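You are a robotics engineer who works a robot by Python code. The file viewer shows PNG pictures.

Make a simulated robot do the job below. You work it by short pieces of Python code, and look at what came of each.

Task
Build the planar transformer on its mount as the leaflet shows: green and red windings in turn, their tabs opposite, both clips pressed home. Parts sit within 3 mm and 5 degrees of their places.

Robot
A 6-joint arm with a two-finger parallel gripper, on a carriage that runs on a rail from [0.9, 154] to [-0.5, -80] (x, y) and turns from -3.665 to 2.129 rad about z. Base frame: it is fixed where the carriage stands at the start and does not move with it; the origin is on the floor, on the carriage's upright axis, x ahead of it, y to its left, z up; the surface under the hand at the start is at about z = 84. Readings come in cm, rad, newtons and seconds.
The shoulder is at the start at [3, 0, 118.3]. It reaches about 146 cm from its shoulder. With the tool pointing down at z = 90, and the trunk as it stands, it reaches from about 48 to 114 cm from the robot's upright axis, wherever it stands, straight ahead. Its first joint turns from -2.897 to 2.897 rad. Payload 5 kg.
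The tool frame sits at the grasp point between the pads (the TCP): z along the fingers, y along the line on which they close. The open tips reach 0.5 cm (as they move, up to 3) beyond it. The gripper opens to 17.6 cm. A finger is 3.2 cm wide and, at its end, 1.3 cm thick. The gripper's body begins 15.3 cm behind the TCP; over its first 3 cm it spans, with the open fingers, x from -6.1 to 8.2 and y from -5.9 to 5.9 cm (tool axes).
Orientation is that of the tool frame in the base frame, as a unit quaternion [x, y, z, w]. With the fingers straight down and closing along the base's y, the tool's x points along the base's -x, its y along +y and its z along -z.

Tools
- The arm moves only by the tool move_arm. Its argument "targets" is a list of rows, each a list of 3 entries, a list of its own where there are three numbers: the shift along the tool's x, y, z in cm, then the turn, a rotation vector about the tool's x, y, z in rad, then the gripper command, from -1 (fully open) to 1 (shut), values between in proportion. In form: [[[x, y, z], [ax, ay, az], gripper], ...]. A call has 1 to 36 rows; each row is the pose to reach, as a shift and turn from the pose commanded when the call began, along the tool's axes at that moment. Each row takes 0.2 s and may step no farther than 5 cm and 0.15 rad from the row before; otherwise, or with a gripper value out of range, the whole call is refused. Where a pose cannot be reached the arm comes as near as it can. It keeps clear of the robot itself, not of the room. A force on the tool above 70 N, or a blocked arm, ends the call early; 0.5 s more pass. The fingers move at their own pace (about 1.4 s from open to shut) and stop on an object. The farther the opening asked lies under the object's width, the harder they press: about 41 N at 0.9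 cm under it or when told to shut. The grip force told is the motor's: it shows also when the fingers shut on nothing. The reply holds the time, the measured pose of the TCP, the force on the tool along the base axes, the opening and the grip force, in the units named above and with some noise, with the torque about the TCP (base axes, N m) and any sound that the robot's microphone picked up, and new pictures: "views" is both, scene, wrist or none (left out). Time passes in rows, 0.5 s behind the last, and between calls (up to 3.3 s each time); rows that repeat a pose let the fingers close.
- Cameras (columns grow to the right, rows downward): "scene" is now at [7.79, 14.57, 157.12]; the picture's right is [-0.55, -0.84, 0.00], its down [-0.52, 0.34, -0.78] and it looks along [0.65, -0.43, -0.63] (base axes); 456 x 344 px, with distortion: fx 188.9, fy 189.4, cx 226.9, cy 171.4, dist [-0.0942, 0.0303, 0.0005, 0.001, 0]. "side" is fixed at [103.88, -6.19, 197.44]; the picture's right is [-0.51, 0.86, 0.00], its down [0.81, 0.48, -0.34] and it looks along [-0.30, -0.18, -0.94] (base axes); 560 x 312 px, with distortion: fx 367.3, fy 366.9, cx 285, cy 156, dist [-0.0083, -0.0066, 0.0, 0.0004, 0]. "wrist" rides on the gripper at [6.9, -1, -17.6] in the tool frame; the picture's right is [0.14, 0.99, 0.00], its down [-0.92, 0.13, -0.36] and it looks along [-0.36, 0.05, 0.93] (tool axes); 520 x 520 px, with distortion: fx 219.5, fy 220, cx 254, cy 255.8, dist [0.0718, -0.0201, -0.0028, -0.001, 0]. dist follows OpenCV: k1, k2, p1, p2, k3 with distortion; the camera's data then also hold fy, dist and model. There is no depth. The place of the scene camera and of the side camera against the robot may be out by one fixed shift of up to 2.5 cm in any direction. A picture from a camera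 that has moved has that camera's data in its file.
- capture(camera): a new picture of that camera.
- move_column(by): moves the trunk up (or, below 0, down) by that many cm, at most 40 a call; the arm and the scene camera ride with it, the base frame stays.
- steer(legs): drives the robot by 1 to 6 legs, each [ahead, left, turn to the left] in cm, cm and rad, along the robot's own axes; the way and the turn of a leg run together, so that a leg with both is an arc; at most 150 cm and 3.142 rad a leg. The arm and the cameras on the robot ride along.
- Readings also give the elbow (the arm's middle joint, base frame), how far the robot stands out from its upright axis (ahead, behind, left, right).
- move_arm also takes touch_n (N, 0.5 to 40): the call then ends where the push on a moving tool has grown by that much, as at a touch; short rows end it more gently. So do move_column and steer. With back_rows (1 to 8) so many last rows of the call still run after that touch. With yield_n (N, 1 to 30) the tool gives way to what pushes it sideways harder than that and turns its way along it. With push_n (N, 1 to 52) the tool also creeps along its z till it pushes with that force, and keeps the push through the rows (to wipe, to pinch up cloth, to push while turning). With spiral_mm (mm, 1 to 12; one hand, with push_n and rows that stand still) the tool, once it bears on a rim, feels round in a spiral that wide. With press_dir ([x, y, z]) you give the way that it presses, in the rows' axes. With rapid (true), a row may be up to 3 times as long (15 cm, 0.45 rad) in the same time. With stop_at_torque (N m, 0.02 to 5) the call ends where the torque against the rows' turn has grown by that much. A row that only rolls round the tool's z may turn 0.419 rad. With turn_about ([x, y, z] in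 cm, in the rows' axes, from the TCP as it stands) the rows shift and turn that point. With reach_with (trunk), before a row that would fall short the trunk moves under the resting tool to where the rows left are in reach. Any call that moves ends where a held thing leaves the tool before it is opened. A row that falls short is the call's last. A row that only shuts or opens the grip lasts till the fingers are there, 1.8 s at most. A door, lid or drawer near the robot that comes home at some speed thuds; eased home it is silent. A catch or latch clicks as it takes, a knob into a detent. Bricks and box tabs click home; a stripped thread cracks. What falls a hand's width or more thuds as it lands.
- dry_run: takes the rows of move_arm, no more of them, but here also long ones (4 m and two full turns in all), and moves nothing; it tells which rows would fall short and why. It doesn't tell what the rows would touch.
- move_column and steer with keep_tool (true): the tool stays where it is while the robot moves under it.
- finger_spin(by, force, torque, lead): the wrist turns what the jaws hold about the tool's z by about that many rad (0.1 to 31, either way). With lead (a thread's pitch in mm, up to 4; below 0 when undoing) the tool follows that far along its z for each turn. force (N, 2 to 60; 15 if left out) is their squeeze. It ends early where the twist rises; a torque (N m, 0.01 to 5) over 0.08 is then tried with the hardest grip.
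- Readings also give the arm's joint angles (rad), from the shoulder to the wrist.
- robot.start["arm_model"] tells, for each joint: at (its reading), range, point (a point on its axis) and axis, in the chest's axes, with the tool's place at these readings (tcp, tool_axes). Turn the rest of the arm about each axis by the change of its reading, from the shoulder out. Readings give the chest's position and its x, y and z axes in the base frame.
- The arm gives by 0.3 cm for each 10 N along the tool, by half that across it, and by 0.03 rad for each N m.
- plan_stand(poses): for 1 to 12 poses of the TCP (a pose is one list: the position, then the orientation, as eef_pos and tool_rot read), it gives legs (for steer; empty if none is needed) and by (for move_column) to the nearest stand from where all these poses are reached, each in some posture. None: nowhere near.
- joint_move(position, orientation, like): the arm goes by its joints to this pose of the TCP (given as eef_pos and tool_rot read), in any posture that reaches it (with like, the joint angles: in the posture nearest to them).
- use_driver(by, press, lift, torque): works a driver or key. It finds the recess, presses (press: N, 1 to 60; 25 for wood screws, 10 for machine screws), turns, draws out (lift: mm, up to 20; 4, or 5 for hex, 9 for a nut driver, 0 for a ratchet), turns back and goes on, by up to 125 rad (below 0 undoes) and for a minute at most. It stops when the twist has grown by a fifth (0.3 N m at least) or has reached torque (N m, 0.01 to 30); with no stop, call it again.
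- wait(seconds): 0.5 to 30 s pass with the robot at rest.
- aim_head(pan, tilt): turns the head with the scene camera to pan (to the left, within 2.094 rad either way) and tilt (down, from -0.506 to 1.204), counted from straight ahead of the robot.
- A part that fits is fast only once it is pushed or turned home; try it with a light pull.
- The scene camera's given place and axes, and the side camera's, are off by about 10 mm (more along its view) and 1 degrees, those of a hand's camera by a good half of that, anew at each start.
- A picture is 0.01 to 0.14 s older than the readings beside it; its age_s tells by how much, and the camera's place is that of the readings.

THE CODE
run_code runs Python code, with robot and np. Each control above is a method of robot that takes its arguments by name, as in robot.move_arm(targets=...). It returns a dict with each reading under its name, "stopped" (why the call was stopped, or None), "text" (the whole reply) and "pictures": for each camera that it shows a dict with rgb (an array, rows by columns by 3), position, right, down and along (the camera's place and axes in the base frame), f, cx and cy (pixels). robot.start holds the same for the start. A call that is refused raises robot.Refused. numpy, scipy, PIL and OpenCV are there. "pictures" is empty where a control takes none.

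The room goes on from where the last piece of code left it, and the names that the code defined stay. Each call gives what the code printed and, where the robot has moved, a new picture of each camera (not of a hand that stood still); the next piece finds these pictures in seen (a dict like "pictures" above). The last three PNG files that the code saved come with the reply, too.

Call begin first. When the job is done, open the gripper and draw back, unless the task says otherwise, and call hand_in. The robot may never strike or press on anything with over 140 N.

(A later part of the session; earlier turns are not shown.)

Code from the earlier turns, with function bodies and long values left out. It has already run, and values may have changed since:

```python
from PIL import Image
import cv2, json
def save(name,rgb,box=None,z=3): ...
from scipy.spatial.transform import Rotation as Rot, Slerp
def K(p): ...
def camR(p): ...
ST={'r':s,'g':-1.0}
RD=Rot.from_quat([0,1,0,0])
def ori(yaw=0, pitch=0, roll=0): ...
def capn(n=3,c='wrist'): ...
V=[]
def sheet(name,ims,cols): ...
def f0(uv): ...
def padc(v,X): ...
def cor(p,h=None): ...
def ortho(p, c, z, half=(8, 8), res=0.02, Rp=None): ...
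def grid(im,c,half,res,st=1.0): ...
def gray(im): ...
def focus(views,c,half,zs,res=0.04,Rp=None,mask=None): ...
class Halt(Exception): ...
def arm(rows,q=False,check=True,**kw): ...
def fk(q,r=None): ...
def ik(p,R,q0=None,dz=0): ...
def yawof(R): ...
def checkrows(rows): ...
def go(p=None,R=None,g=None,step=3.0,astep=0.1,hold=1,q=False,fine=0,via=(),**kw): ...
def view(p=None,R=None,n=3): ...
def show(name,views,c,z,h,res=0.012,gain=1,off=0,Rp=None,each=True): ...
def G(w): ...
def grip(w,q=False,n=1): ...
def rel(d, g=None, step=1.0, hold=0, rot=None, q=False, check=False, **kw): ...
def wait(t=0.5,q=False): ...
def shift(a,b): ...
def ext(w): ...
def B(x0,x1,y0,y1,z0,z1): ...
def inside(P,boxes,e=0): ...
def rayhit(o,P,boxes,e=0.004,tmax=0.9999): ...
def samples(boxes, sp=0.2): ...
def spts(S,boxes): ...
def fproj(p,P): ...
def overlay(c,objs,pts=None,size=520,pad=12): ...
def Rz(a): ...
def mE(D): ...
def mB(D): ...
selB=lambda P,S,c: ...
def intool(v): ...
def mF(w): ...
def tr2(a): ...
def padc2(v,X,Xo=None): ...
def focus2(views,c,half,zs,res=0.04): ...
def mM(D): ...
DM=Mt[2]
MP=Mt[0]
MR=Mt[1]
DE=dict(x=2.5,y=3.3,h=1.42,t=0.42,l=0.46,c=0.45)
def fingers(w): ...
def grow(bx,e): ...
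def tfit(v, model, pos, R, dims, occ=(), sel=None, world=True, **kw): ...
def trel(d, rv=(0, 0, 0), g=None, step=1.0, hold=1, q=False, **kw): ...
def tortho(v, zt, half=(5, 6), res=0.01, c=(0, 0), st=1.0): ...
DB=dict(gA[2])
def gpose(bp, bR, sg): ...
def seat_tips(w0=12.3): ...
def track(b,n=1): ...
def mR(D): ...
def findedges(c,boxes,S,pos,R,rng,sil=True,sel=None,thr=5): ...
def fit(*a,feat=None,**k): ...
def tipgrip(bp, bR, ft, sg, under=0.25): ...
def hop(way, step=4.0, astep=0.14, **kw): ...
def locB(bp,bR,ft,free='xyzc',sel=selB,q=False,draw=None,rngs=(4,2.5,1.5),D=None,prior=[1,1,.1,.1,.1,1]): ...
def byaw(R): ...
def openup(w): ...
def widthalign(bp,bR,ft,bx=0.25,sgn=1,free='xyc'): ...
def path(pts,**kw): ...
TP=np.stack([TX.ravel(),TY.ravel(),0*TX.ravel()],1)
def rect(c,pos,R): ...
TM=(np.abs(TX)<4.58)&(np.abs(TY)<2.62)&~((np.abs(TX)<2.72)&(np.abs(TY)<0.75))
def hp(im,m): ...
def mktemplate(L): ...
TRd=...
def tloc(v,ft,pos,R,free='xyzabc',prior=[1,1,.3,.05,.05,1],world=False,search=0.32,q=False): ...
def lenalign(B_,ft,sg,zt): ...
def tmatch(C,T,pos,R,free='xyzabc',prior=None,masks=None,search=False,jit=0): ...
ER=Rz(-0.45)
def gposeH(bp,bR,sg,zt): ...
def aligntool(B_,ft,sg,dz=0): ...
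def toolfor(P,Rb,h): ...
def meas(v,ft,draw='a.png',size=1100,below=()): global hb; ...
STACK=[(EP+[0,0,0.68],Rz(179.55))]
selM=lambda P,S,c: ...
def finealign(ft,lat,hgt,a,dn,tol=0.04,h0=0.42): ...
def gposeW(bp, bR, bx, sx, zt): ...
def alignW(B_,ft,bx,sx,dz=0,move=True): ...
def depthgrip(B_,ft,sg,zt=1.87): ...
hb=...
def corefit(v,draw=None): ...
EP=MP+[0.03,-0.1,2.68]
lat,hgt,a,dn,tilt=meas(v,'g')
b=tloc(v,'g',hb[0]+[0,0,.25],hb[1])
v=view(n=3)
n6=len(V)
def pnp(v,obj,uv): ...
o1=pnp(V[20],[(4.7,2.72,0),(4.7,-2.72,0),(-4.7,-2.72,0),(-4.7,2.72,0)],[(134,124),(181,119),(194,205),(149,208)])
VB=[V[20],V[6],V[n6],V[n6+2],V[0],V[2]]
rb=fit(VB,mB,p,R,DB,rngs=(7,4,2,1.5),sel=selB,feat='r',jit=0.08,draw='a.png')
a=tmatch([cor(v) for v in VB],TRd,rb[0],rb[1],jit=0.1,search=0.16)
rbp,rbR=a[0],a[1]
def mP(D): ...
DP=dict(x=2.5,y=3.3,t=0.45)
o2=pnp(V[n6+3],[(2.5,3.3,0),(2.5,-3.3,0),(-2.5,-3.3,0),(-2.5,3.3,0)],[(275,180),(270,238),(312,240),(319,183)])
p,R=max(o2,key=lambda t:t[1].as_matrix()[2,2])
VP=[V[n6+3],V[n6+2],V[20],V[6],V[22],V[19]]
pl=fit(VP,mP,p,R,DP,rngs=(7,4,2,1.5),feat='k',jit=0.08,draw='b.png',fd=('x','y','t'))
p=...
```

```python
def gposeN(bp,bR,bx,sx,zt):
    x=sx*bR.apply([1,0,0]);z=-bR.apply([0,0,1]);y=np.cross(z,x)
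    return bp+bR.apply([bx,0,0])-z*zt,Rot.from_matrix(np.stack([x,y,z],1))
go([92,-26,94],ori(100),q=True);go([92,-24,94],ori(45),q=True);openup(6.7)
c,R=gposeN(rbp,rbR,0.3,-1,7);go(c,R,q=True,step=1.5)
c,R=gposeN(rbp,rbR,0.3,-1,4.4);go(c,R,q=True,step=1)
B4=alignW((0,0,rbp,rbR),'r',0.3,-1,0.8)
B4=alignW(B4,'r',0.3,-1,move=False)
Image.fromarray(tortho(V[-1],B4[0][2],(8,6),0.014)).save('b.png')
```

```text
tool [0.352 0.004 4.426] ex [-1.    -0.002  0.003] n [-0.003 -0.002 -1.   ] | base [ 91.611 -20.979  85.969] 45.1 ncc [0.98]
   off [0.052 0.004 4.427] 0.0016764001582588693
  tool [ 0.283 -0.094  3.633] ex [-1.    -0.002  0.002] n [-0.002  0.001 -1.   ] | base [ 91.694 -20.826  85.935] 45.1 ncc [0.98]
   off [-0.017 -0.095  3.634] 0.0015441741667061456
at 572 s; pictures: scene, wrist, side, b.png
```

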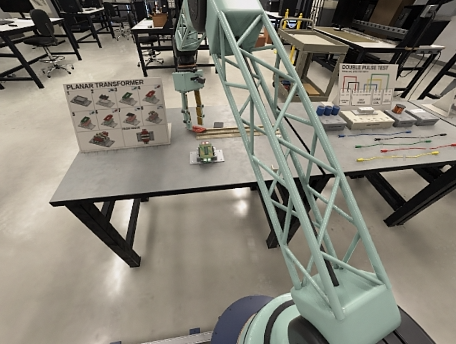

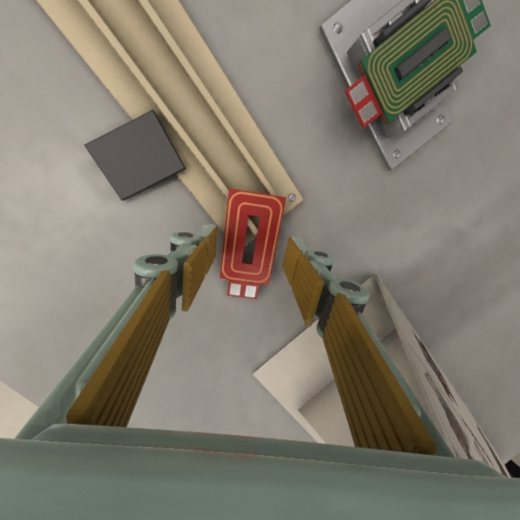

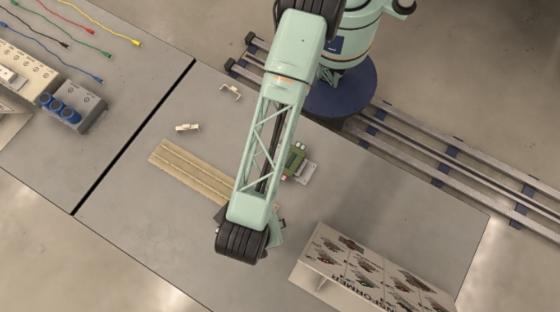

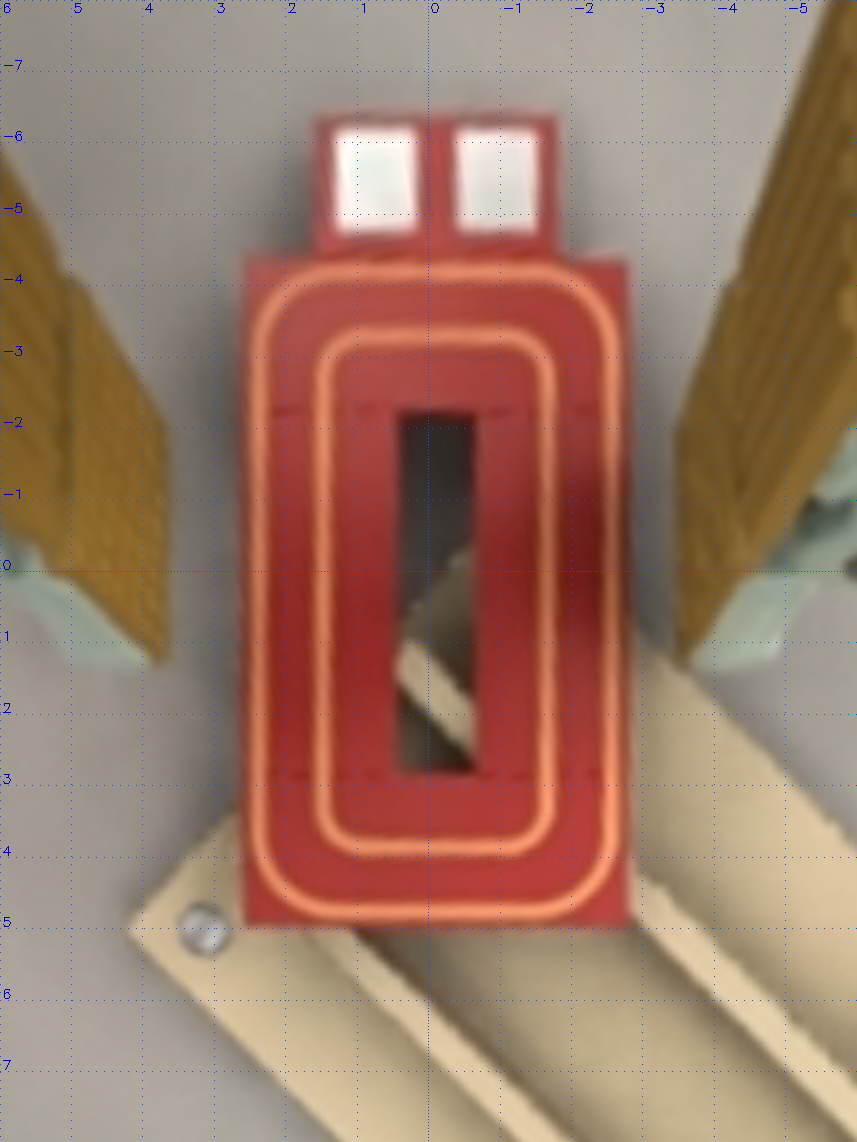

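```python
r=trel([0,-0.09,1.25],step=0.12,touch_n=3,hold=1)
grip(5.8,n=2,q=True);grip(4.95,n=3)
v=view(n=2);hb=tloc(v,'r',B4[2],B4[3],world=True)
if ST['r']['finger_force']>8:
    rel([0,0,0.6],step=0.15,q=True);wait(2)
    v=view(n=1);hb=tloc(v,'r',hb[0],hb[1],search=0.08)
```

```text
t 574.9 pos [92.5, -20.56, 88.08] z [-0.225 -0.043 -0.973] yaw 43.8 F [0.9, 0.1, -0.5] T [-0.02, 0.02, 0.0] open 6.7 ff 0.1 stop None {}
t 576.8 pos [92.5, -20.56, 88.09] z [-0.225 -0.044 -0.973] yaw 43.4 F [-0.1, 0.2, -0.1] T [0.03, 0.0, -0.02] open 5.45 ff 17.4 stop None {'mean force': [-0.21, 0.06, 0.1]}
  ! ['mean force: [-0.21, 0.06, 0.1]']
  tool [0.35  0.053 2.259] ex [-1.     0.004  0.003] n [-0.003 -0.002 -1.   ] | base [ 91.713 -20.863  85.965] 45.1 ncc [0.97]
t 580.4 pos [92.39, -20.69, 88.73] z [-0.225 -0.042 -0.973] yaw 43.4 F [0.6, -0.8, -0.2] T [0.04, 0.01, -0.01] open 5.45 ff 16.9 stop None {'mean force': [0.09, -0.02, -0.34]}
  tool [0.35  0.053 2.257] ex [-1.     0.004  0.003] n [-0.003 -0.004 -1.   ] | base [ 91.602 -20.989  86.607] 45.06 ncc [0.97]
at 581 s; pictures: scene, wrist, side
```

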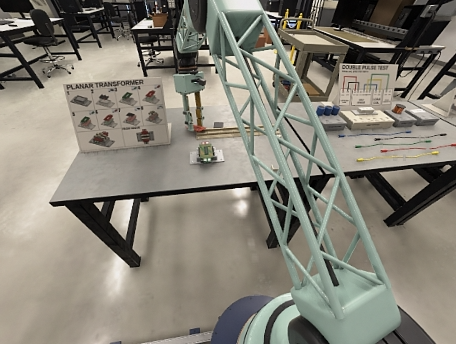

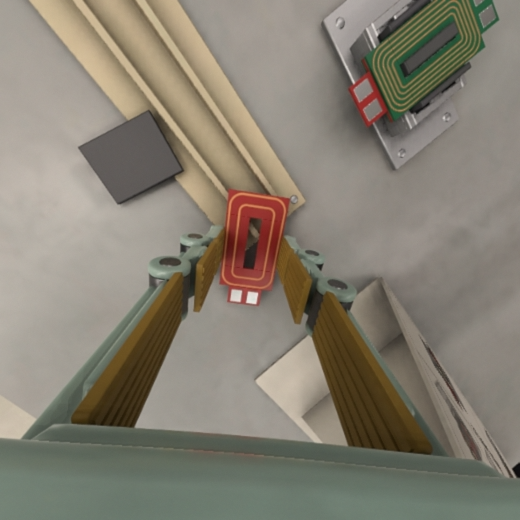

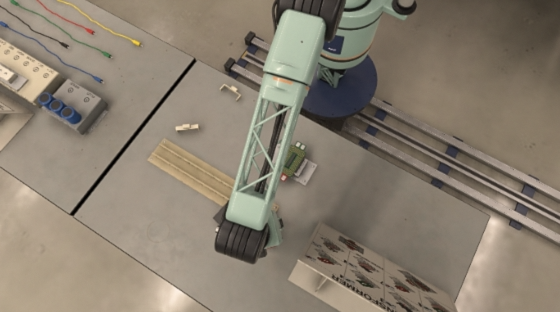

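```python
rel([0,-0.3,2.6],step=0.6,q=True)
p,R=toolfor([89.5,-34,89.0],Rz(15),hb);go(p,R,step=1.2,astep=0.06,q=True)
p,R=toolfor([88.9,-48,87.5],Rz(0),hb);go(p,R,step=1.2,astep=0.06,q=True)
trel([0,0,0.5],q=True)
r=trel([0,0,1.3],step=0.1,touch_n=2,hold=0)
v=view(n=2);hb=tloc(v,'r',hb[0],hb[1])
openup(6.8)
trel([0,0,-4],step=1,q=True)
v=view(n=2);B4=tloc(v,'r',hb[2]-[0,0,.4],Rz(byaw(hb[3])),world=True)
c,R=gpose(B4[2],Rz(byaw(B4[3])),1)
go([c[0],c[1],92.5],ori(0),q=True);openup(12.3)
go([c[0],c[1],92.5],R,q=True)
go([c[0],c[1],89.2],R,q=True)
B4=aligntool(B4,'r',1,0.5)
v=view(n=2);B4=tloc(v,'r',B4[2],B4[3],world=True)
```

```text
t 590.8 pos [88.97, -48.02, 88.67] z [ 0.002 -0.006 -1.   ] yaw -0.3 F [-0.1, -0.3, -0.3] T [0.01, -0.03, 0.02] open 5.45 ff 17.1 stop stopped in row 8: the force on the tool changed by as much as was asked; the commanded pose now lies on the row's line, as far along as the tool got {}
  ! ["stopped in row 8: the force on the tool changed by as much as was asked; the commanded pose now lies on the row's line, as far along as the tool got"]
  tool [0.35  0.053 2.257] ex [-1.     0.004  0.003] n [-0.003 -0.004 -1.   ] | base [ 88.684 -47.859  86.532] -0.12 ncc [0.97]
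  tool [0.464 0.077 6.475] ex [-1.     0.002  0.008] n [-0.008 -0.001 -1.   ] | base [ 88.669 -47.889  86.083] -0.26 ncc [0.99]
  tool [ 0.062 -0.837  3.116] ex [-0.006  1.     0.007] n [ 0.002  0.007 -1.   ] | base [ 88.533 -47.867  86.133] -0.33 ncc [0.92]
  tool [-0.128 -1.068  2.631] ex [0.004 1.    0.004] n [ 0.002  0.004 -1.   ] | base [ 88.672 -47.96   86.229] -0.08 ncc [0.94]
at 602 s; pictures: scene, wrist, side
```

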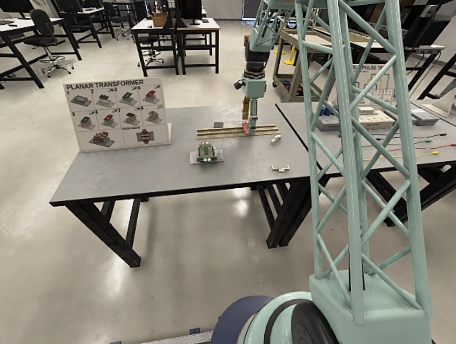

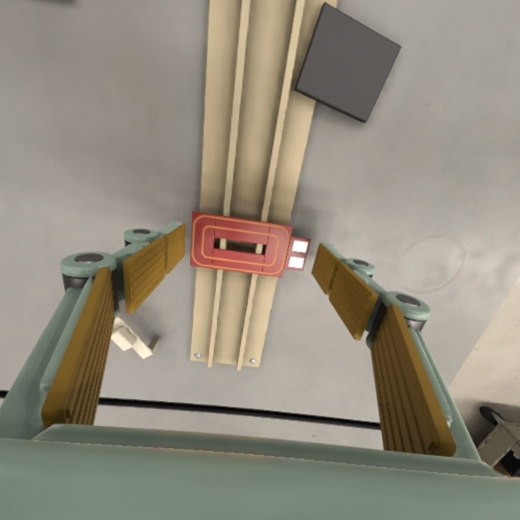

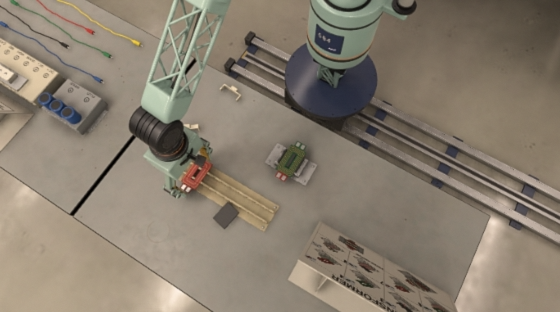

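```python
hb=depthgrip(B4,'r',1,zt=1.87)
trel([0,0,-0.6],step=0.15,q=True)
for i in range(3):
    wait(1.5,q=True);v=view(n=1);hb=tloc(v,'r',hb[0],hb[1],search=0.08);print(ST['r']['time'],v['open'],ST['r']['finger_force'])
if ST['r']['finger_force']>8 and hb[0][2]<1.93:
    rel([0,0,4.5],step=1,q=True)
    Rt=Rz(-0.45)*Rot.from_euler('y',1.0,degrees=True)
    p,R=toolfor([EP[0],EP[1],91.0],Rt,hb);go(p,R,step=1.5,astep=0.09,q=True)
    p,R=toolfor([EP[0],EP[1],89.3],Rt,hb);v=view(p,R)
    lat,hgt,a,dn,tilt=meas(v,'r')
    lat,hgt,a,dn=finealign('r',lat,hgt,a,dn,tol=0.06,h0=0.58)
```

```text
tool [ 0.039 -0.986  1.867] ex [0.005 1.    0.004] n [ 0.004  0.004 -1.   ] | base [ 88.594 -47.901  86.113] -0.06 ncc [0.93]
t 605.4 pos [89.58, -47.94, 87.99] z [-0.    -0.003 -1.   ] yaw -90.5 F [-0.2, 0.6, -0.1] T [0.01, 0.02, -0.03] open 11.4 ff 17.0 stop None {'mean force': [-0.39, 0.08, 0.3]}
  ! ['mean force: [-0.39, 0.08, 0.3]']
  tool [ 0.03  -0.945  1.872] ex [ 0.003  1.    -0.003] n [ 0.003 -0.003 -1.   ] | base [ 88.635 -47.908  86.118] -0.33 ncc [0.92]
  tool [ 0.03  -0.945  1.872] ex [ 0.003  1.    -0.002] n [ 0.003 -0.002 -1.   ] | base [ 88.725 -47.87   86.558] -0.15 ncc [0.92]
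609.1 11.4 17.2
  tool [ 0.03  -0.945  1.872] ex [ 0.003  1.    -0.002] n [ 0.003 -0.002 -1.   ] | base [ 88.725 -47.87   86.558] -0.15 ncc [0.92]
611.1 11.4 17.5
  tool [ 0.03  -0.945  1.872] ex [ 0.003  1.    -0.002] n [ 0.003 -0.002 -1.   ] | base [ 88.725 -47.87   86.558] -0.15 ncc [0.92]
613.1 11.4 16.9
  tool [ 0.032 -0.943  1.863] ex [ 0.002  1.    -0.001] n [ 0.001 -0.001 -1.   ] | base [ 70.826 -24.653  89.313] -0.54 ncc [0.96]
  tool frame [ 0.211 -0.847  7.098] | base [ 70.835 -24.489  84.077] yaw -0.4 n [-0.  0.  1.] {}
need [ 0.064  0.038 -0.001] top above core 1.14 turn -0.13 tilt [-0.016  0.004 -0.   ]
  tool [ 0.032 -0.943  1.863] ex [ 0.002  1.    -0.001] n [ 0.001 -0.001 -1.   ] | base [ 70.806 -24.473  88.833] -0.53 ncc [0.96]
  tool frame [ 0.089 -0.748  6.564] | base [ 70.922 -24.43   84.129] yaw -0.44 n [-0.  0.  1.] {}
need [-0.056  0.145 -0.002] top above core 0.6 turn -0.09 tilt [-0.016  0.004 -0.   ]
  tool [ 0.032 -0.943  1.863] ex [ 0.002  1.    -0.001] n [ 0.001 -0.001 -1.   ] | base [ 70.926 -24.603  88.803] -0.53 ncc [0.96]
  tool frame [ 0.1   -0.839  6.561] | base [ 70.951 -24.548  84.104] yaw -0.4 n [-0.  0.  1.] {}
need [-0.045  0.054 -0.001] top above core 0.6 turn -0.13 tilt [-0.016  0.004 -0.   ]
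  tool [ 0.032 -0.943  1.863] ex [ 0.002  1.    -0.001] n [ 0.001 -0.001 -1.   ] | base [ 70.926 -24.603  88.803] -0.53 ncc [0.95]
  tool frame [ 0.109 -0.842  6.541] | base [ 70.948 -24.539  84.124] yaw -0.39 n [ 0. -0.  1.] {}
need [-0.036  0.052 -0.001] top above core 0.58 turn -0.14 tilt [-0.016  0.004 -0.   ]
  tool [ 0.032 -0.943  1.863] ex [ 0.002  1.    -0.001] n [ 0.001 -0.001 -1.   ] | base [ 70.896 -24.605  88.563] -0.36 ncc [0.96]
  tool frame [ 0.116 -0.937  6.537] | base [ 70.823 -24.534  83.89 ] yaw -0.22 n [ 0. -0.  1.] {}
need [-0.029 -0.043  0.001] top above core 0.57 turn -0.14 tilt [-0.016  0.004 -0.   ]
at 624 s; pictures: scene, wrist, side, a.png, b.png
```

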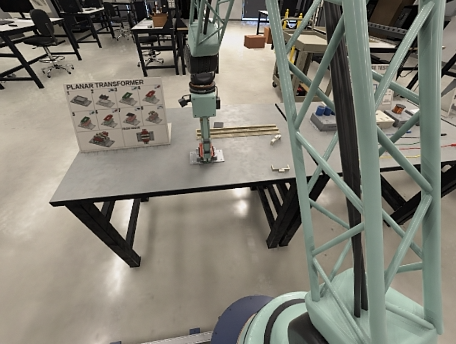

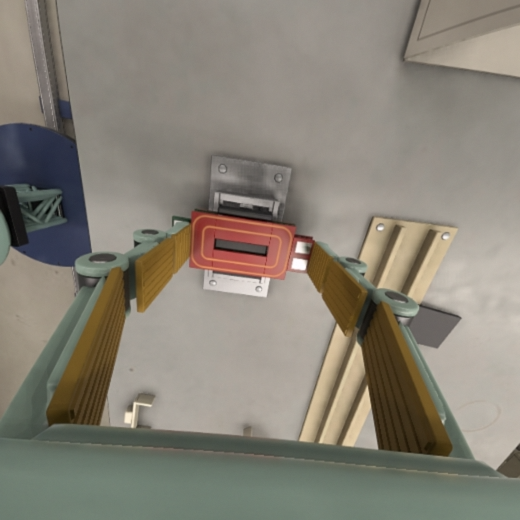

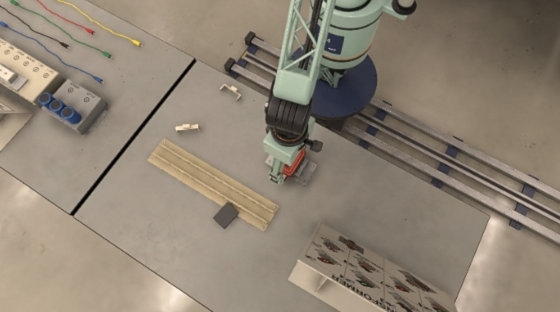

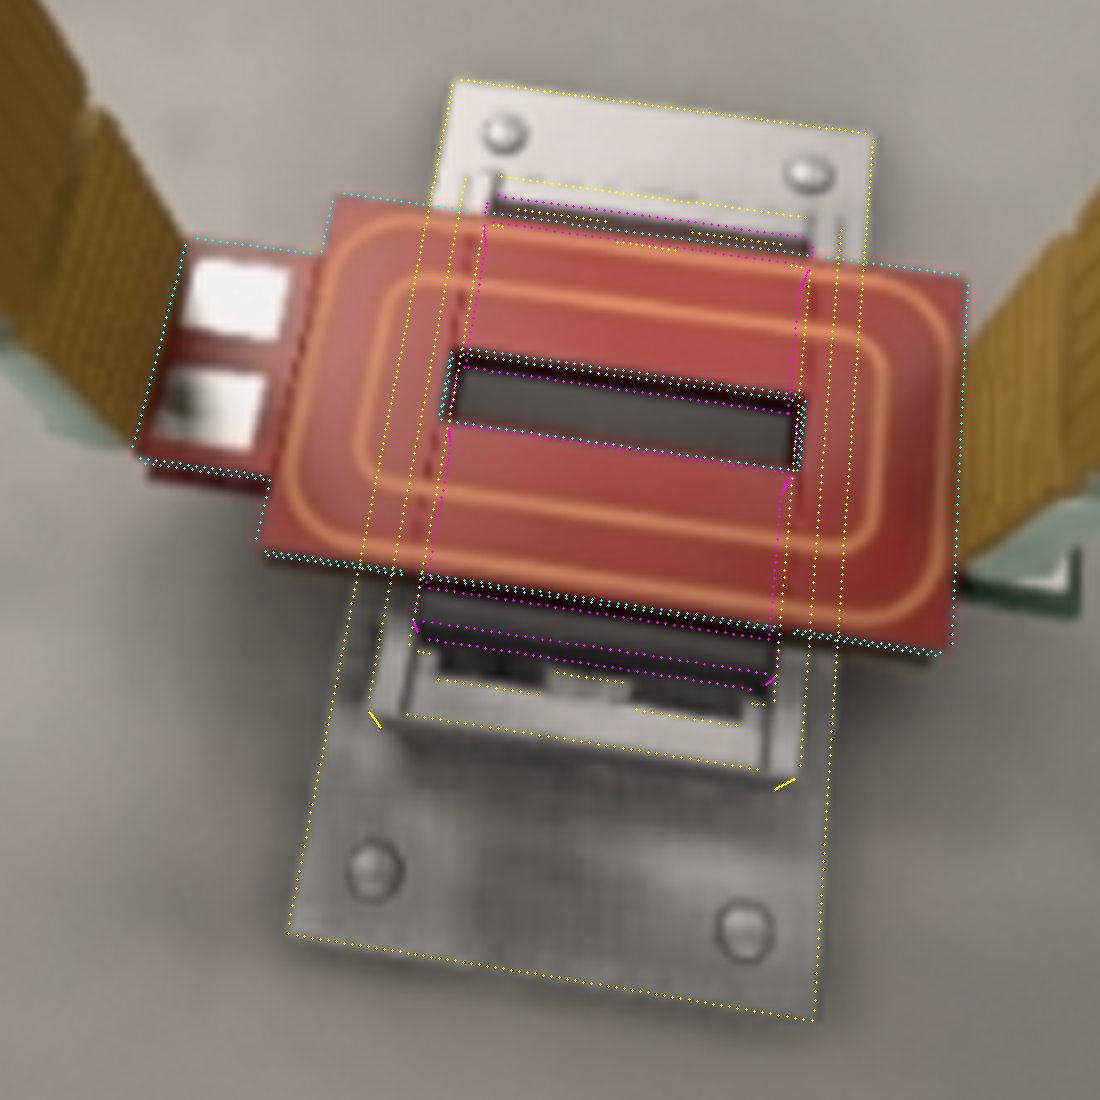

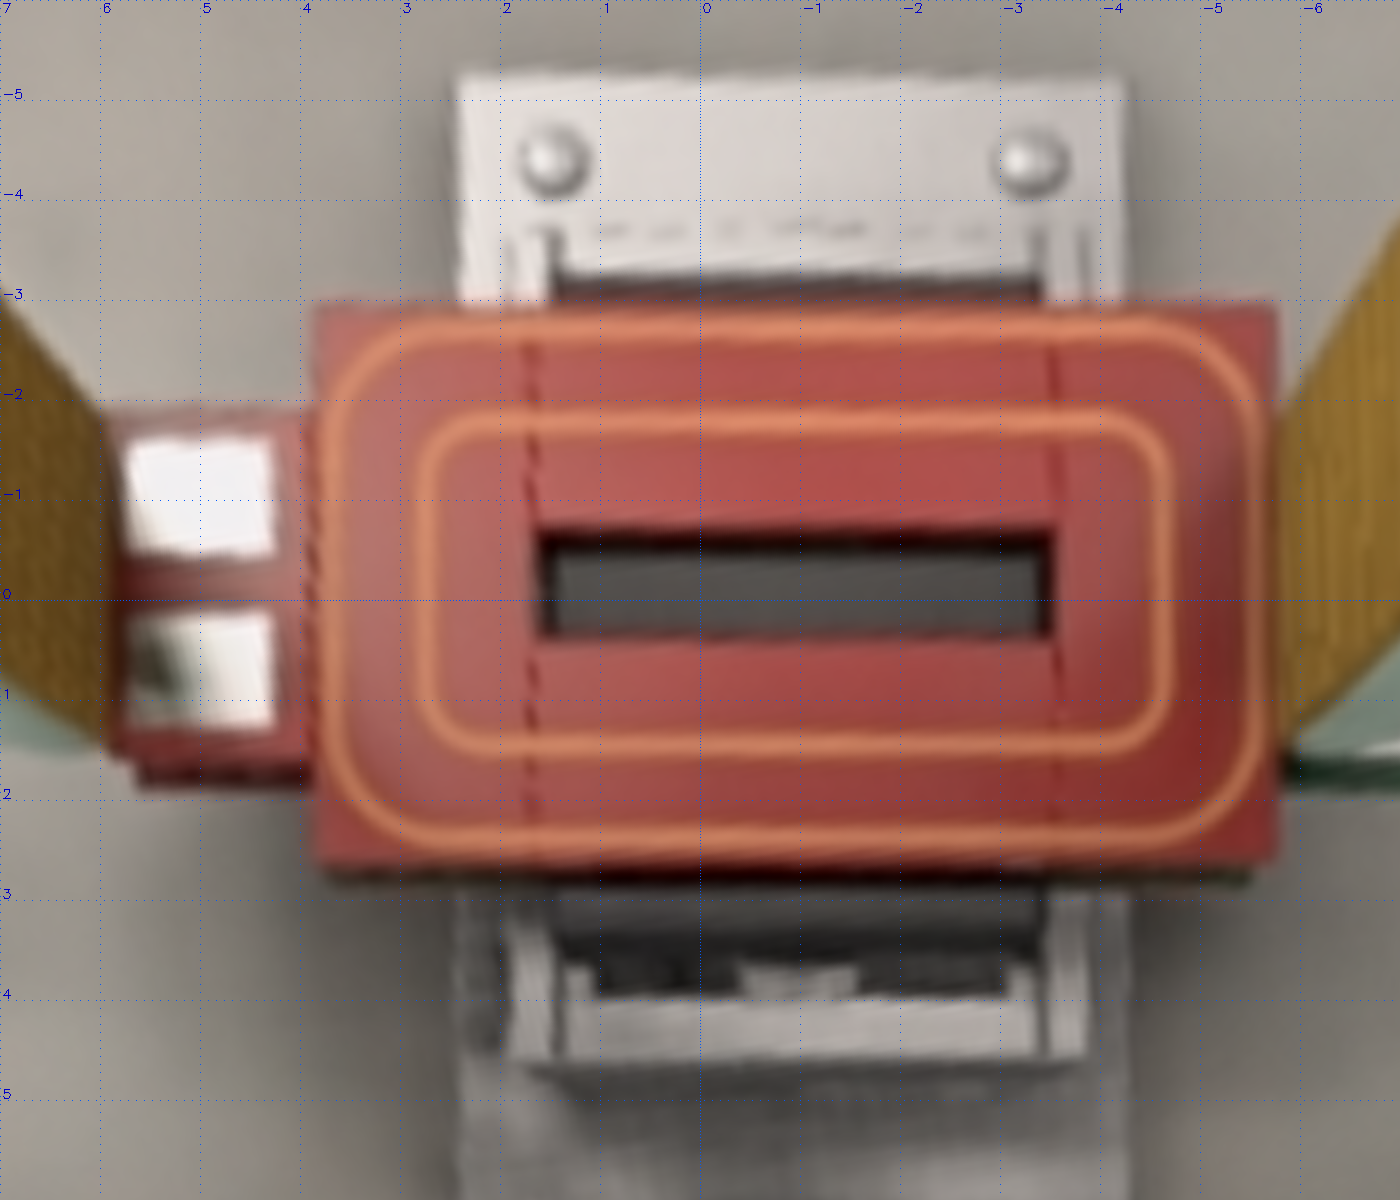

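```python
r=trel(np.array([0.03,-0.02,0])+dn*(hgt-0.36),step=0.08,touch_n=2.5,hold=1,q=True)
v=view(n=3);lat,hgt,a,dn,tilt=meas(v,'r')
if abs(lat[0]+0.04)<0.09 and abs(lat[1])<0.1 and not r['stopped']:
    r=trel((lat+[.04,0,0])*0.4+dn*(hgt-0.17),step=0.06,touch_n=2.5,hold=1);wait(0.6)
    v=view(n=3);lat,hgt,a,dn,tilt=meas(v,'r')
```

```text
tool [ 0.032 -0.943  1.863] ex [ 0.002  1.    -0.001] n [ 0.001 -0.001 -1.   ] | base [ 70.876 -24.585  88.643] -0.36 ncc [0.96]
  tool frame [ 0.103 -0.858  6.405] | base [ 70.884 -24.528  84.101] yaw -0.22 n [ 0. -0.  1.] {}
need [-0.042  0.038 -0.001] top above core 0.44 turn -0.14 tilt [-0.016  0.004 -0.   ]
t 627.3 pos [71.86, -24.5, 90.3] z [-0.018 -0.004 -1.   ] yaw -90.7 F [-0.1, -0.3, -0.5] T [-0.05, -0.01, 0.02] open 11.4 ff 17.0 stop None {}
t 627.9 pos [71.86, -24.5, 90.3] z [-0.017 -0.003 -1.   ] yaw -90.6 F [-0.1, -0.2, -0.1] T [-0.03, -0.01, 0.01] open 11.4 ff 17.1 stop None {'mean force': [0.02, 0.11, -0.44]}
  tool [ 0.032 -0.943  1.863] ex [ 0.002  1.    -0.001] n [ 0.001 -0.001 -1.   ] | base [ 70.886 -24.463  88.453] -0.53 ncc [0.95]
  tool frame [ 0.116 -0.873  6.098] | base [ 70.885 -24.391  84.217] yaw -0.37 n [ 0. -0.  1.] {}
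need [-0.028  0.029 -0.   ] top above core 0.14 turn -0.15 tilt [-0.016  0.004 -0.   ]
at 628 s; pictures: scene, wrist, side, a.png
```

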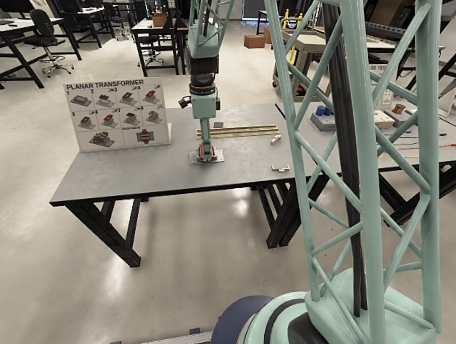

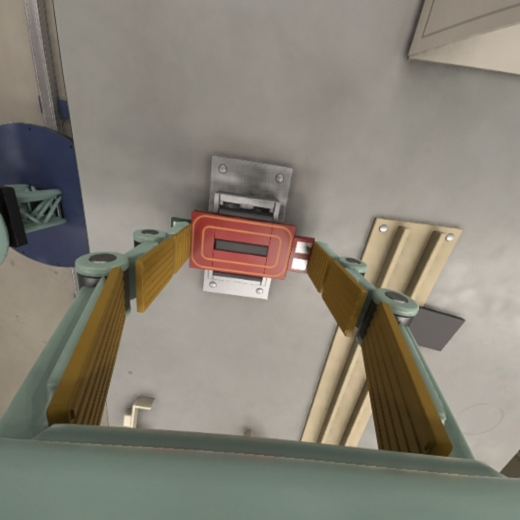

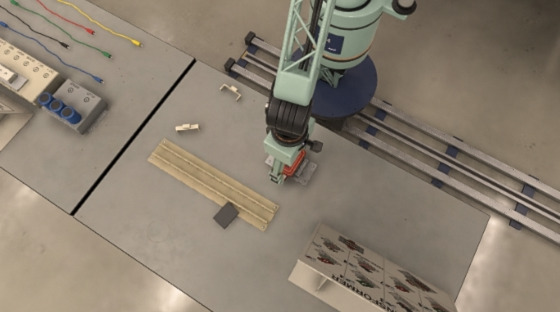

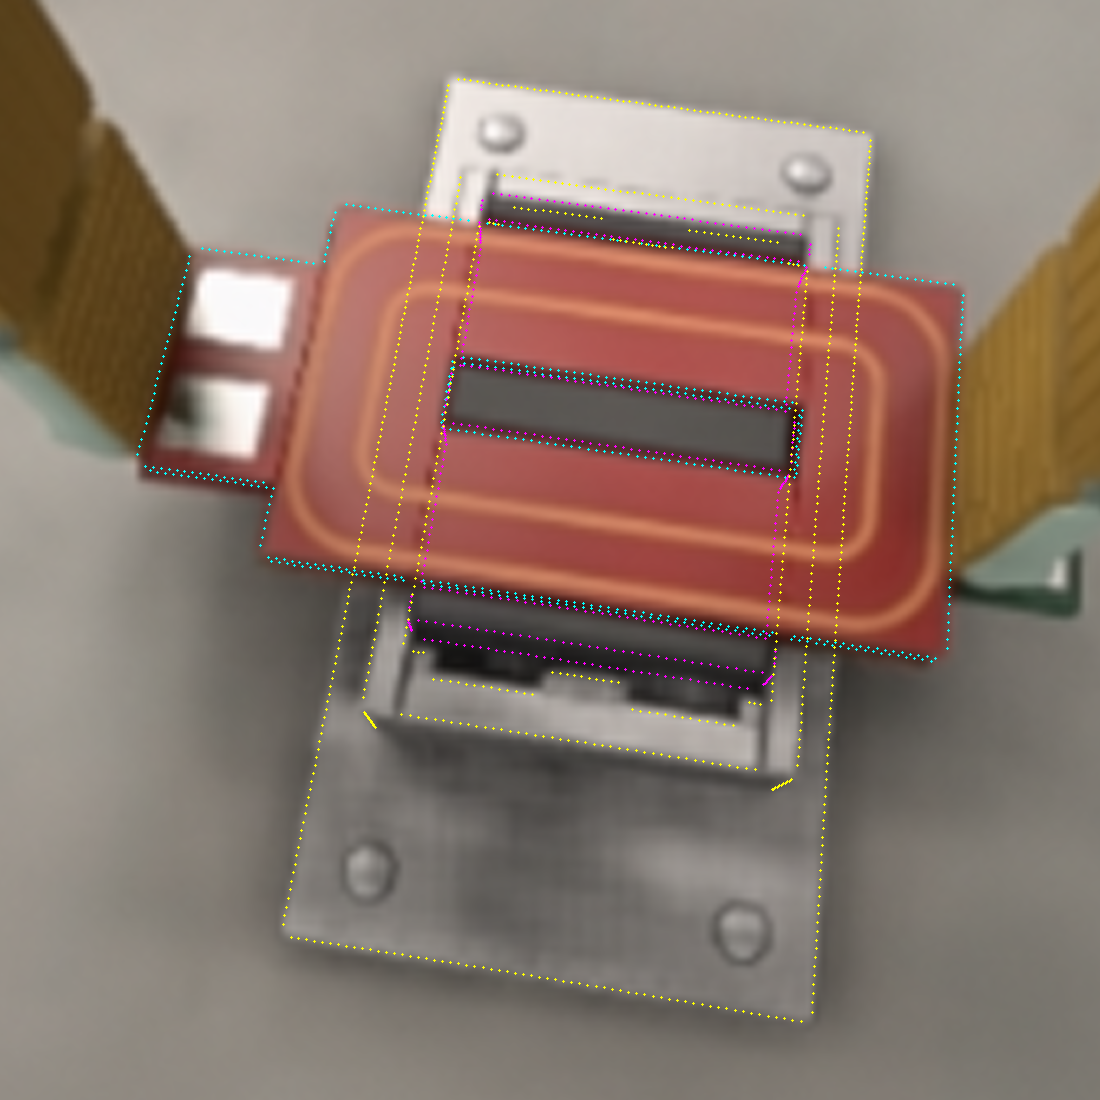

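```python
openup(12.6);wait(0.6)
v=view(n=2);b=tloc(v,'r',hb[0]+[0,0,.15],hb[1])
trel([0,0,-4.5],step=0.8,q=True)
v=view(n=3);r2=tloc(v,'r',b[2],b[3],world=True)
STACK.append((EP+[0,0,1.45],Rz(-0.45)))
dcore=corefit(v)
save('a.png',v['rgb'][::-1,::-1],(190,220,360,350),7)
DP=dict(x=2.5,y=3.3,t=0.44)
plR=pl[1]*Rot.from_euler('x',180,degrees=True);plp=pl[0]+plR.apply([0,0,0.44]);print(plp,plR.as_matrix())
ey=plR.apply([0,1,0]);ey=ey*np.sign(ey[0]);n=plR.apply([0,0,1])
Rg=Rot.from_matrix(np.stack([-ey,np.cross(-n,-ey),-n],1));print(yawof(Rg))
go([85,-30,95],ori(-40),q=True);openup(6.3)
go(plp+ey*0.4+n*7,Rg,q=True,step=2)
v=view(plp+ey*0.4+n*4.2,Rg)
def ploc(v,pos,R,world=False,free='xyzc',draw=None,prior=[1,1,.1,.03,.03,1],**k):
    b=tfit(v,mP,pos,R,DP,world=world,free=free,prior=prior,rngs=(4,2,1.5),feat='k',draw=draw,**k);p0,R0=v['tool']
    return b[0],b[1],R0.apply(b[0])+p0,R0*b[1]
P_=ploc(v,plp,plR,world=True,draw='b.png')
```

```text
t 629.8 pos [71.86, -24.51, 90.3] z [-0.017 -0.003 -1.   ] yaw -90.6 F [-0.4, 0.1, 0.0] T [-0.01, 0.02, 0.01] open 12.57 ff 0.1 stop None {'mean force': [-0.13, 0.06, -0.38]}
  tool [ 0.034 -0.938  1.964] ex [ 0.001  1.    -0.012] n [ 0.001 -0.012 -1.   ] | base [ 70.889 -24.471  88.352] -0.6 ncc [0.96]
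  tool [ 0.089 -0.937  6.572] ex [ 0.001  1.    -0.013] n [-0.001 -0.013 -1.   ] | base [ 70.764 -24.56   88.168] -0.56 ncc [0.98]
core in mount [ 0.024 -0.26   2.68 ] 0.1238618172137874
[ 95.031 -32.981  85.012] [[ 0.189 -0.977  0.095]
 [ 0.982  0.19   0.001]
 [-0.02   0.093  0.995]]
-10.90082015359469
  tool frame [ 0.297 -0.086  4.148] | base [ 95.107 -33.032  85.017] yaw 79.13 n [0.095 0.002 0.995] {}
at 639 s; pictures: scene, wrist, side, a.png, b.png
```

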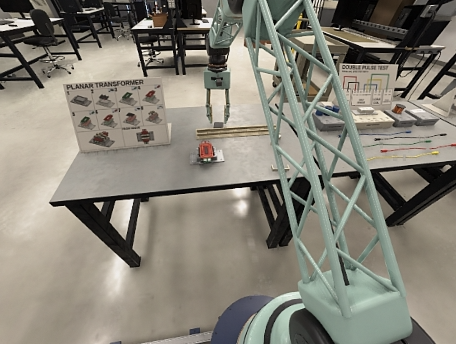

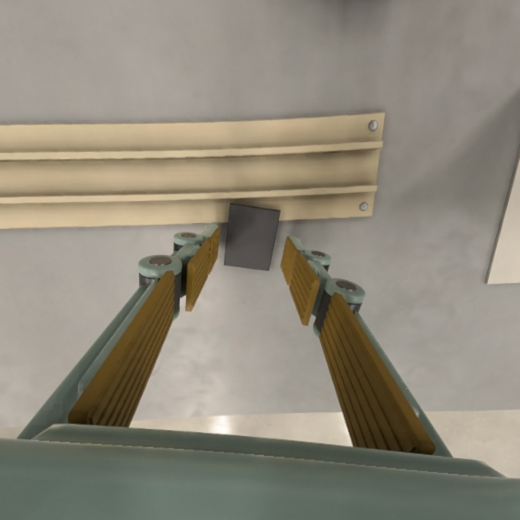

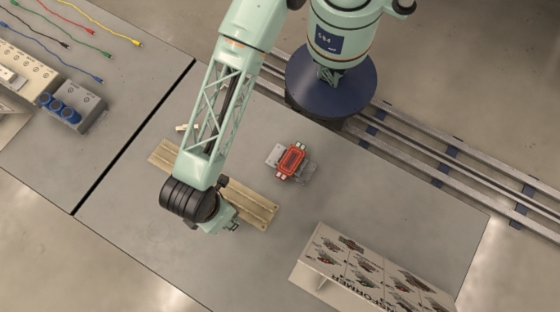

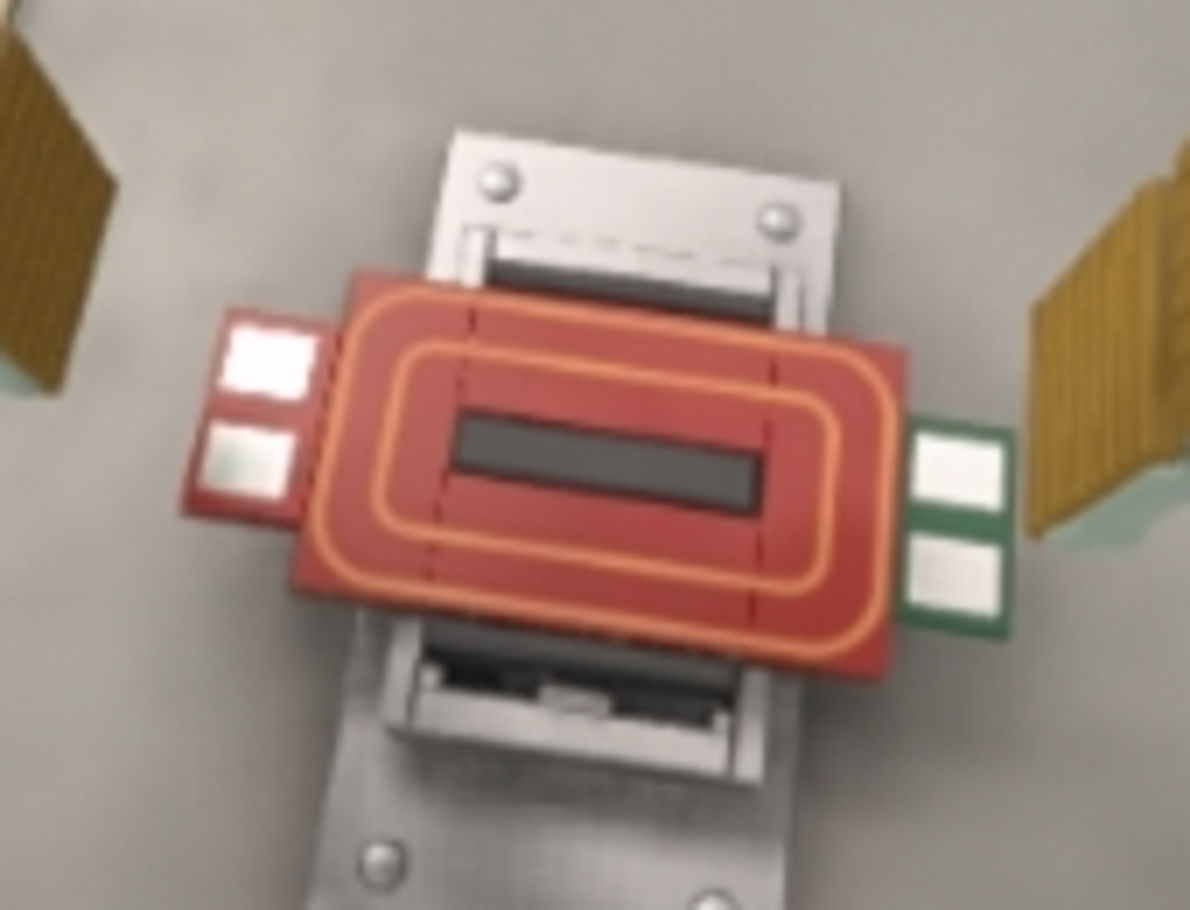

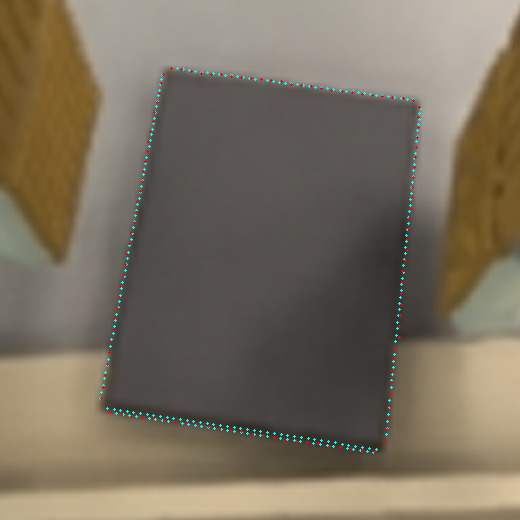

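```python
r=trel([-0.1,-0.08,1.78],step=0.12,touch_n=3,hold=1)
grip(5.4,n=2,q=True);grip(4.5,n=3)
v=view(n=2);hp_=ploc(v,P_[2],P_[3],world=True)
if ST['r']['finger_force']>8:
    rel([0,0,0.6],step=0.15,q=True);wait(2)
    v=view(n=2);hp_=ploc(v,hp_[0],hp_[1],draw='b.png')
```

```text
t 642.4 pos [95.62, -33.02, 87.34] z [-0.09  -0.001 -0.996] yaw -11.1 F [-0.7, -1.1, -0.2] T [0.0, -0.01, 0.0] open 6.31 ff 0.1 stop None {}
t 644.6 pos [95.61, -33.02, 87.37] z [-0.089 -0.003 -0.996] yaw -11.1 F [-0.3, -0.5, 0.2] T [0.01, 0.0, 0.02] open 4.99 ff 17.5 stop None {'mean force': [-0.15, 0.04, 0.19]}
  ! ['mean force: [-0.15, 0.04, 0.19]']
  tool frame [0.316 0.047 2.378] | base [ 95.109 -32.921  85.028] yaw 79.0 n [0.095 0.001 0.995] {}
t 648.3 pos [95.64, -33.16, 87.89] z [-0.09  -0.001 -0.996] yaw -11.1 F [-0.8, 0.9, -0.7] T [0.0, 0.01, 0.01] open 4.99 ff 18.0 stop None {'mean force': [0.06, 0.03, -1.09]}
  tool frame [0.32  0.045 2.375] | base [ 95.121 -33.067  85.552] yaw 78.95 n [ 0.097 -0.001  0.995] {}
at 649 s; pictures: scene, wrist, side, b.png
```

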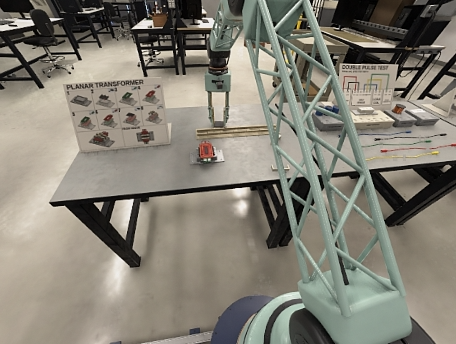

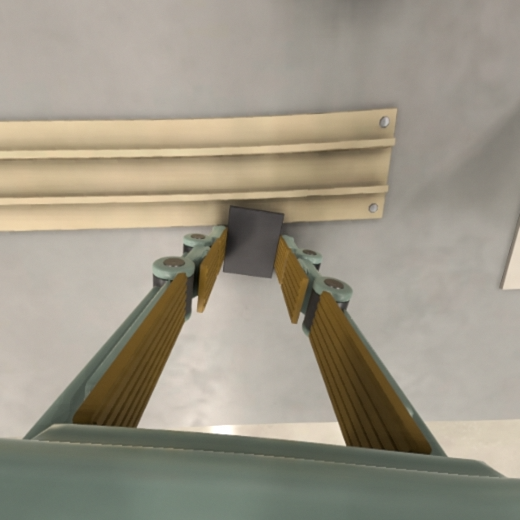

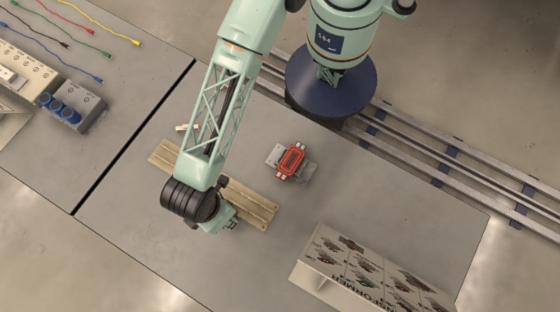

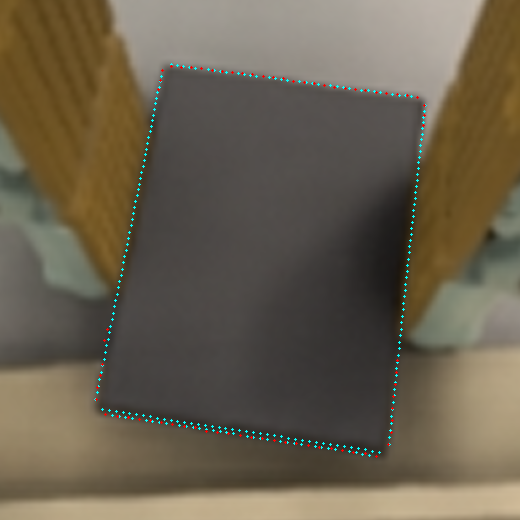

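```python
rel([0,0,2.2],step=0.6,q=True)
p,R=toolfor([88.75,-42,87.4],Rz(90),hp_);go(p,R,step=1.2,astep=0.06,q=True)
trel([0,0,0.4],q=True)
r=trel([0,0,1.3],step=0.1,touch_n=2,hold=0)
v=view(n=2);hp_=ploc(v,hp_[0],hp_[1])
openup(6.3)
trel([0,0,-3.5],step=1,q=True)
v=view(n=2);P_=ploc(v,hp_[2]-[0,0,.15],Rz(byaw(hp_[3])),world=True)
openup(7.7)
go([P_[2][0],P_[2][1],92],ori(byaw(P_[3])-180),q=True)
v=view([P_[2][0],P_[2][1],90],ori(byaw(P_[3])-180));P_=ploc(v,P_[2],P_[3],world=True,draw='b.png')
```

```text
t 655.3 pos [89.11, -42.06, 88.75] z [ 0.01  0.   -1.  ] yaw -0.0 F [0.2, 0.4, 0.7] T [0.0, 0.02, -0.01] open 4.99 ff 18.0 stop stopped in row 8: the force on the tool changed by as much as was asked; the commanded pose now lies on the row's line, as far along as the tool got {}
  ! ["stopped in row 8: the force on the tool changed by as much as was asked; the commanded pose now lies on the row's line, as far along as the tool got"]
  tool frame [0.31  0.049 2.403] | base [ 88.824 -42.011  86.344] yaw 90.06 n [-0.003 -0.001  1.   ] {}
  tool frame [0.342 0.034 5.953] | base [ 88.697 -41.956  86.264] yaw 89.94 n [-0. -0.  1.] {}
  tool frame [-0.162  0.018  3.6  ] | base [ 88.747 -42.162  86.321] yaw 90.09 n [ 0. -0.  1.] {}
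at 665 s; pictures: scene, wrist, side, b.png
```

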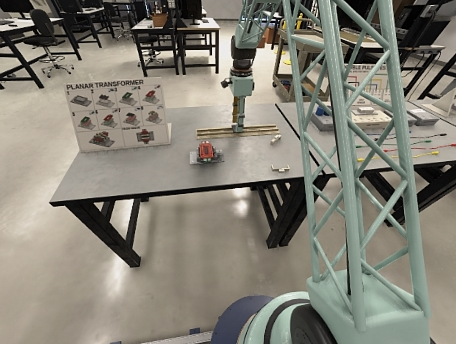

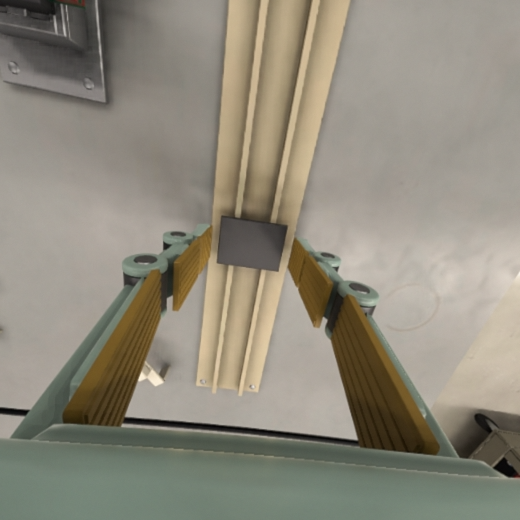

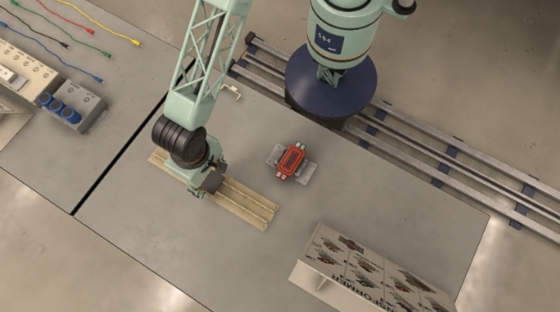

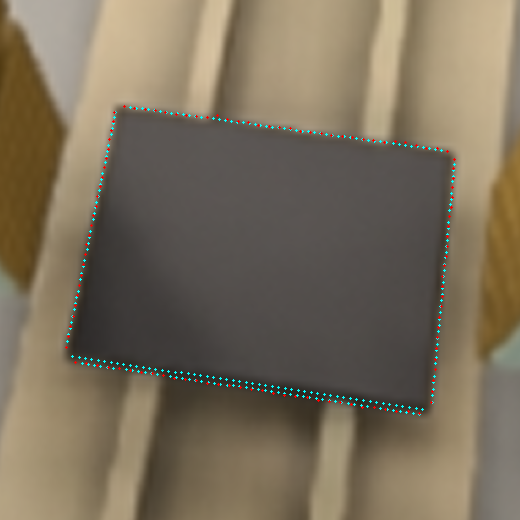

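```python
trel([-0.14,0.02,1.45],step=0.15,touch_n=3,q=True)
grip(6.95,n=2,q=True);grip(6.1,n=3)
v=view(n=2);hp_=ploc(v,P_[2],P_[3],world=True)
rel([0,0,4.5],step=0.8,q=True)
Rp=hp_[3];Rp=Rz(179.55) if abs((toolfor(EP,Rz(179.55),hp_)[1]*RD.inv()).magnitude())<1 else Rz(-0.45)
CX=np.array([MP[0]+0.03,MP[1]-0.06])
p,R=toolfor([*CX,91.0],Rp,hp_);go(p,R,step=1.5,astep=0.09,q=True)
p,R=toolfor([*CX,89.6],Rp,hp_);v=view(p,R)
def stackloc(v,occ):
    p0,R0=v['tool']
    occ2=occ+[(grow(mB(DB),.2),R0.inv().apply(P-p0),R0.inv()*Q) for P,Q in STACK]+[(grow(mE(DE),.15),R0.inv().apply(EP-p0),R0.inv()*ER)]
    m=tfit(v,mM,MP,MR,DM,free='xyzc',prior=[1,1,.08,1,1,1],rngs=(3,2,1.5,1.2),occ=occ2,q=True)
    c=cor(intool(v));pos=m[0]+m[1].apply([0.03,-0.06,4.17]);R=m[1]
    W=R.apply(TP)+pos;mk=~rayhit(c['position'],W,grow(fingers(v['open']),-0.05))
    for bx,pp,RR in occ: mk&=~rayhit(RR.inv().apply(c['position']-pp),RR.inv().apply(W-pp),bx,tmax=1.0)
    a=tmatch([c],TRd,pos,R,'xyzc',[1,1,.05,1,1,1],[TM&mk.reshape(TM.shape)],0.24)
    print('  mount',m[0],'board in mount',m[1].inv().apply(a[0]-m[0]),round(np.degrees((m[1].inv()*a[1]).as_rotvec()[2]),2),'ncc',a[2])
    return m,a
def measP(v):
    global hp_
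    hp_=ploc(v,hp_[0],hp_[1],free='xyc',q=True)
    m,b=stackloc(v,[(grow(mP(DP),.12),hp_[0],hp_[1])]);up=m[1].apply([0,0,1])
    d=b[0]-hp_[0];hgt=-(d@up)-0.44;lat=d-(d@up)*up
    ex=hp_[1].apply([1,0,0]);mx=m[1].apply([1,0,0]);mx=mx*np.sign(mx@ex);a=np.cross(ex,mx)[2]
    print('plate',hp_[0],'need (board)',lat,'gap',round(hgt,2),'turn',round(np.degrees(a),2),'tilt',np.cross(hp_[1].apply([0,0,1]),up))
    Image.fromarray(overlay(cor(intool(v)),[(mP(DP),hp_[0],hp_[1]),(mB(DB),b[0],b[1]),(mM(DM),m[0],m[1])],size=1100)).save('a.png')
    return lat,hgt,a,-up
lat,hgt,a,dn=measP(v)
```

```text
t 668.7 pos [88.54, -42.03, 88.41] z [-0.006 -0.    -1.   ] yaw -89.8 F [-0.1, 1.2, 0.0] T [0.01, -0.01, -0.01] open 6.61 ff 16.0 stop None {'mean force': [0.22, -0.13, -0.23]}
  ! ['mean force: [0.22, -0.13, -0.23]']
  tool frame [0.001 0.032 2.049] | base [ 88.56  -42.029  86.361] yaw 90.23 n [ 0. -0.  1.] {}
  mount [-0.243  0.004  7.552] board in mount [-0.039 -0.041  4.171] -0.33 ncc [0.98]
plate [-0.002  0.041  2.049] need (board) [-0.213 -0.133  0.002] gap 0.89 turn -0.1 tilt [-0.004  0.002 -0.   ]
at 676 s; pictures: scene, wrist, side, a.png
```

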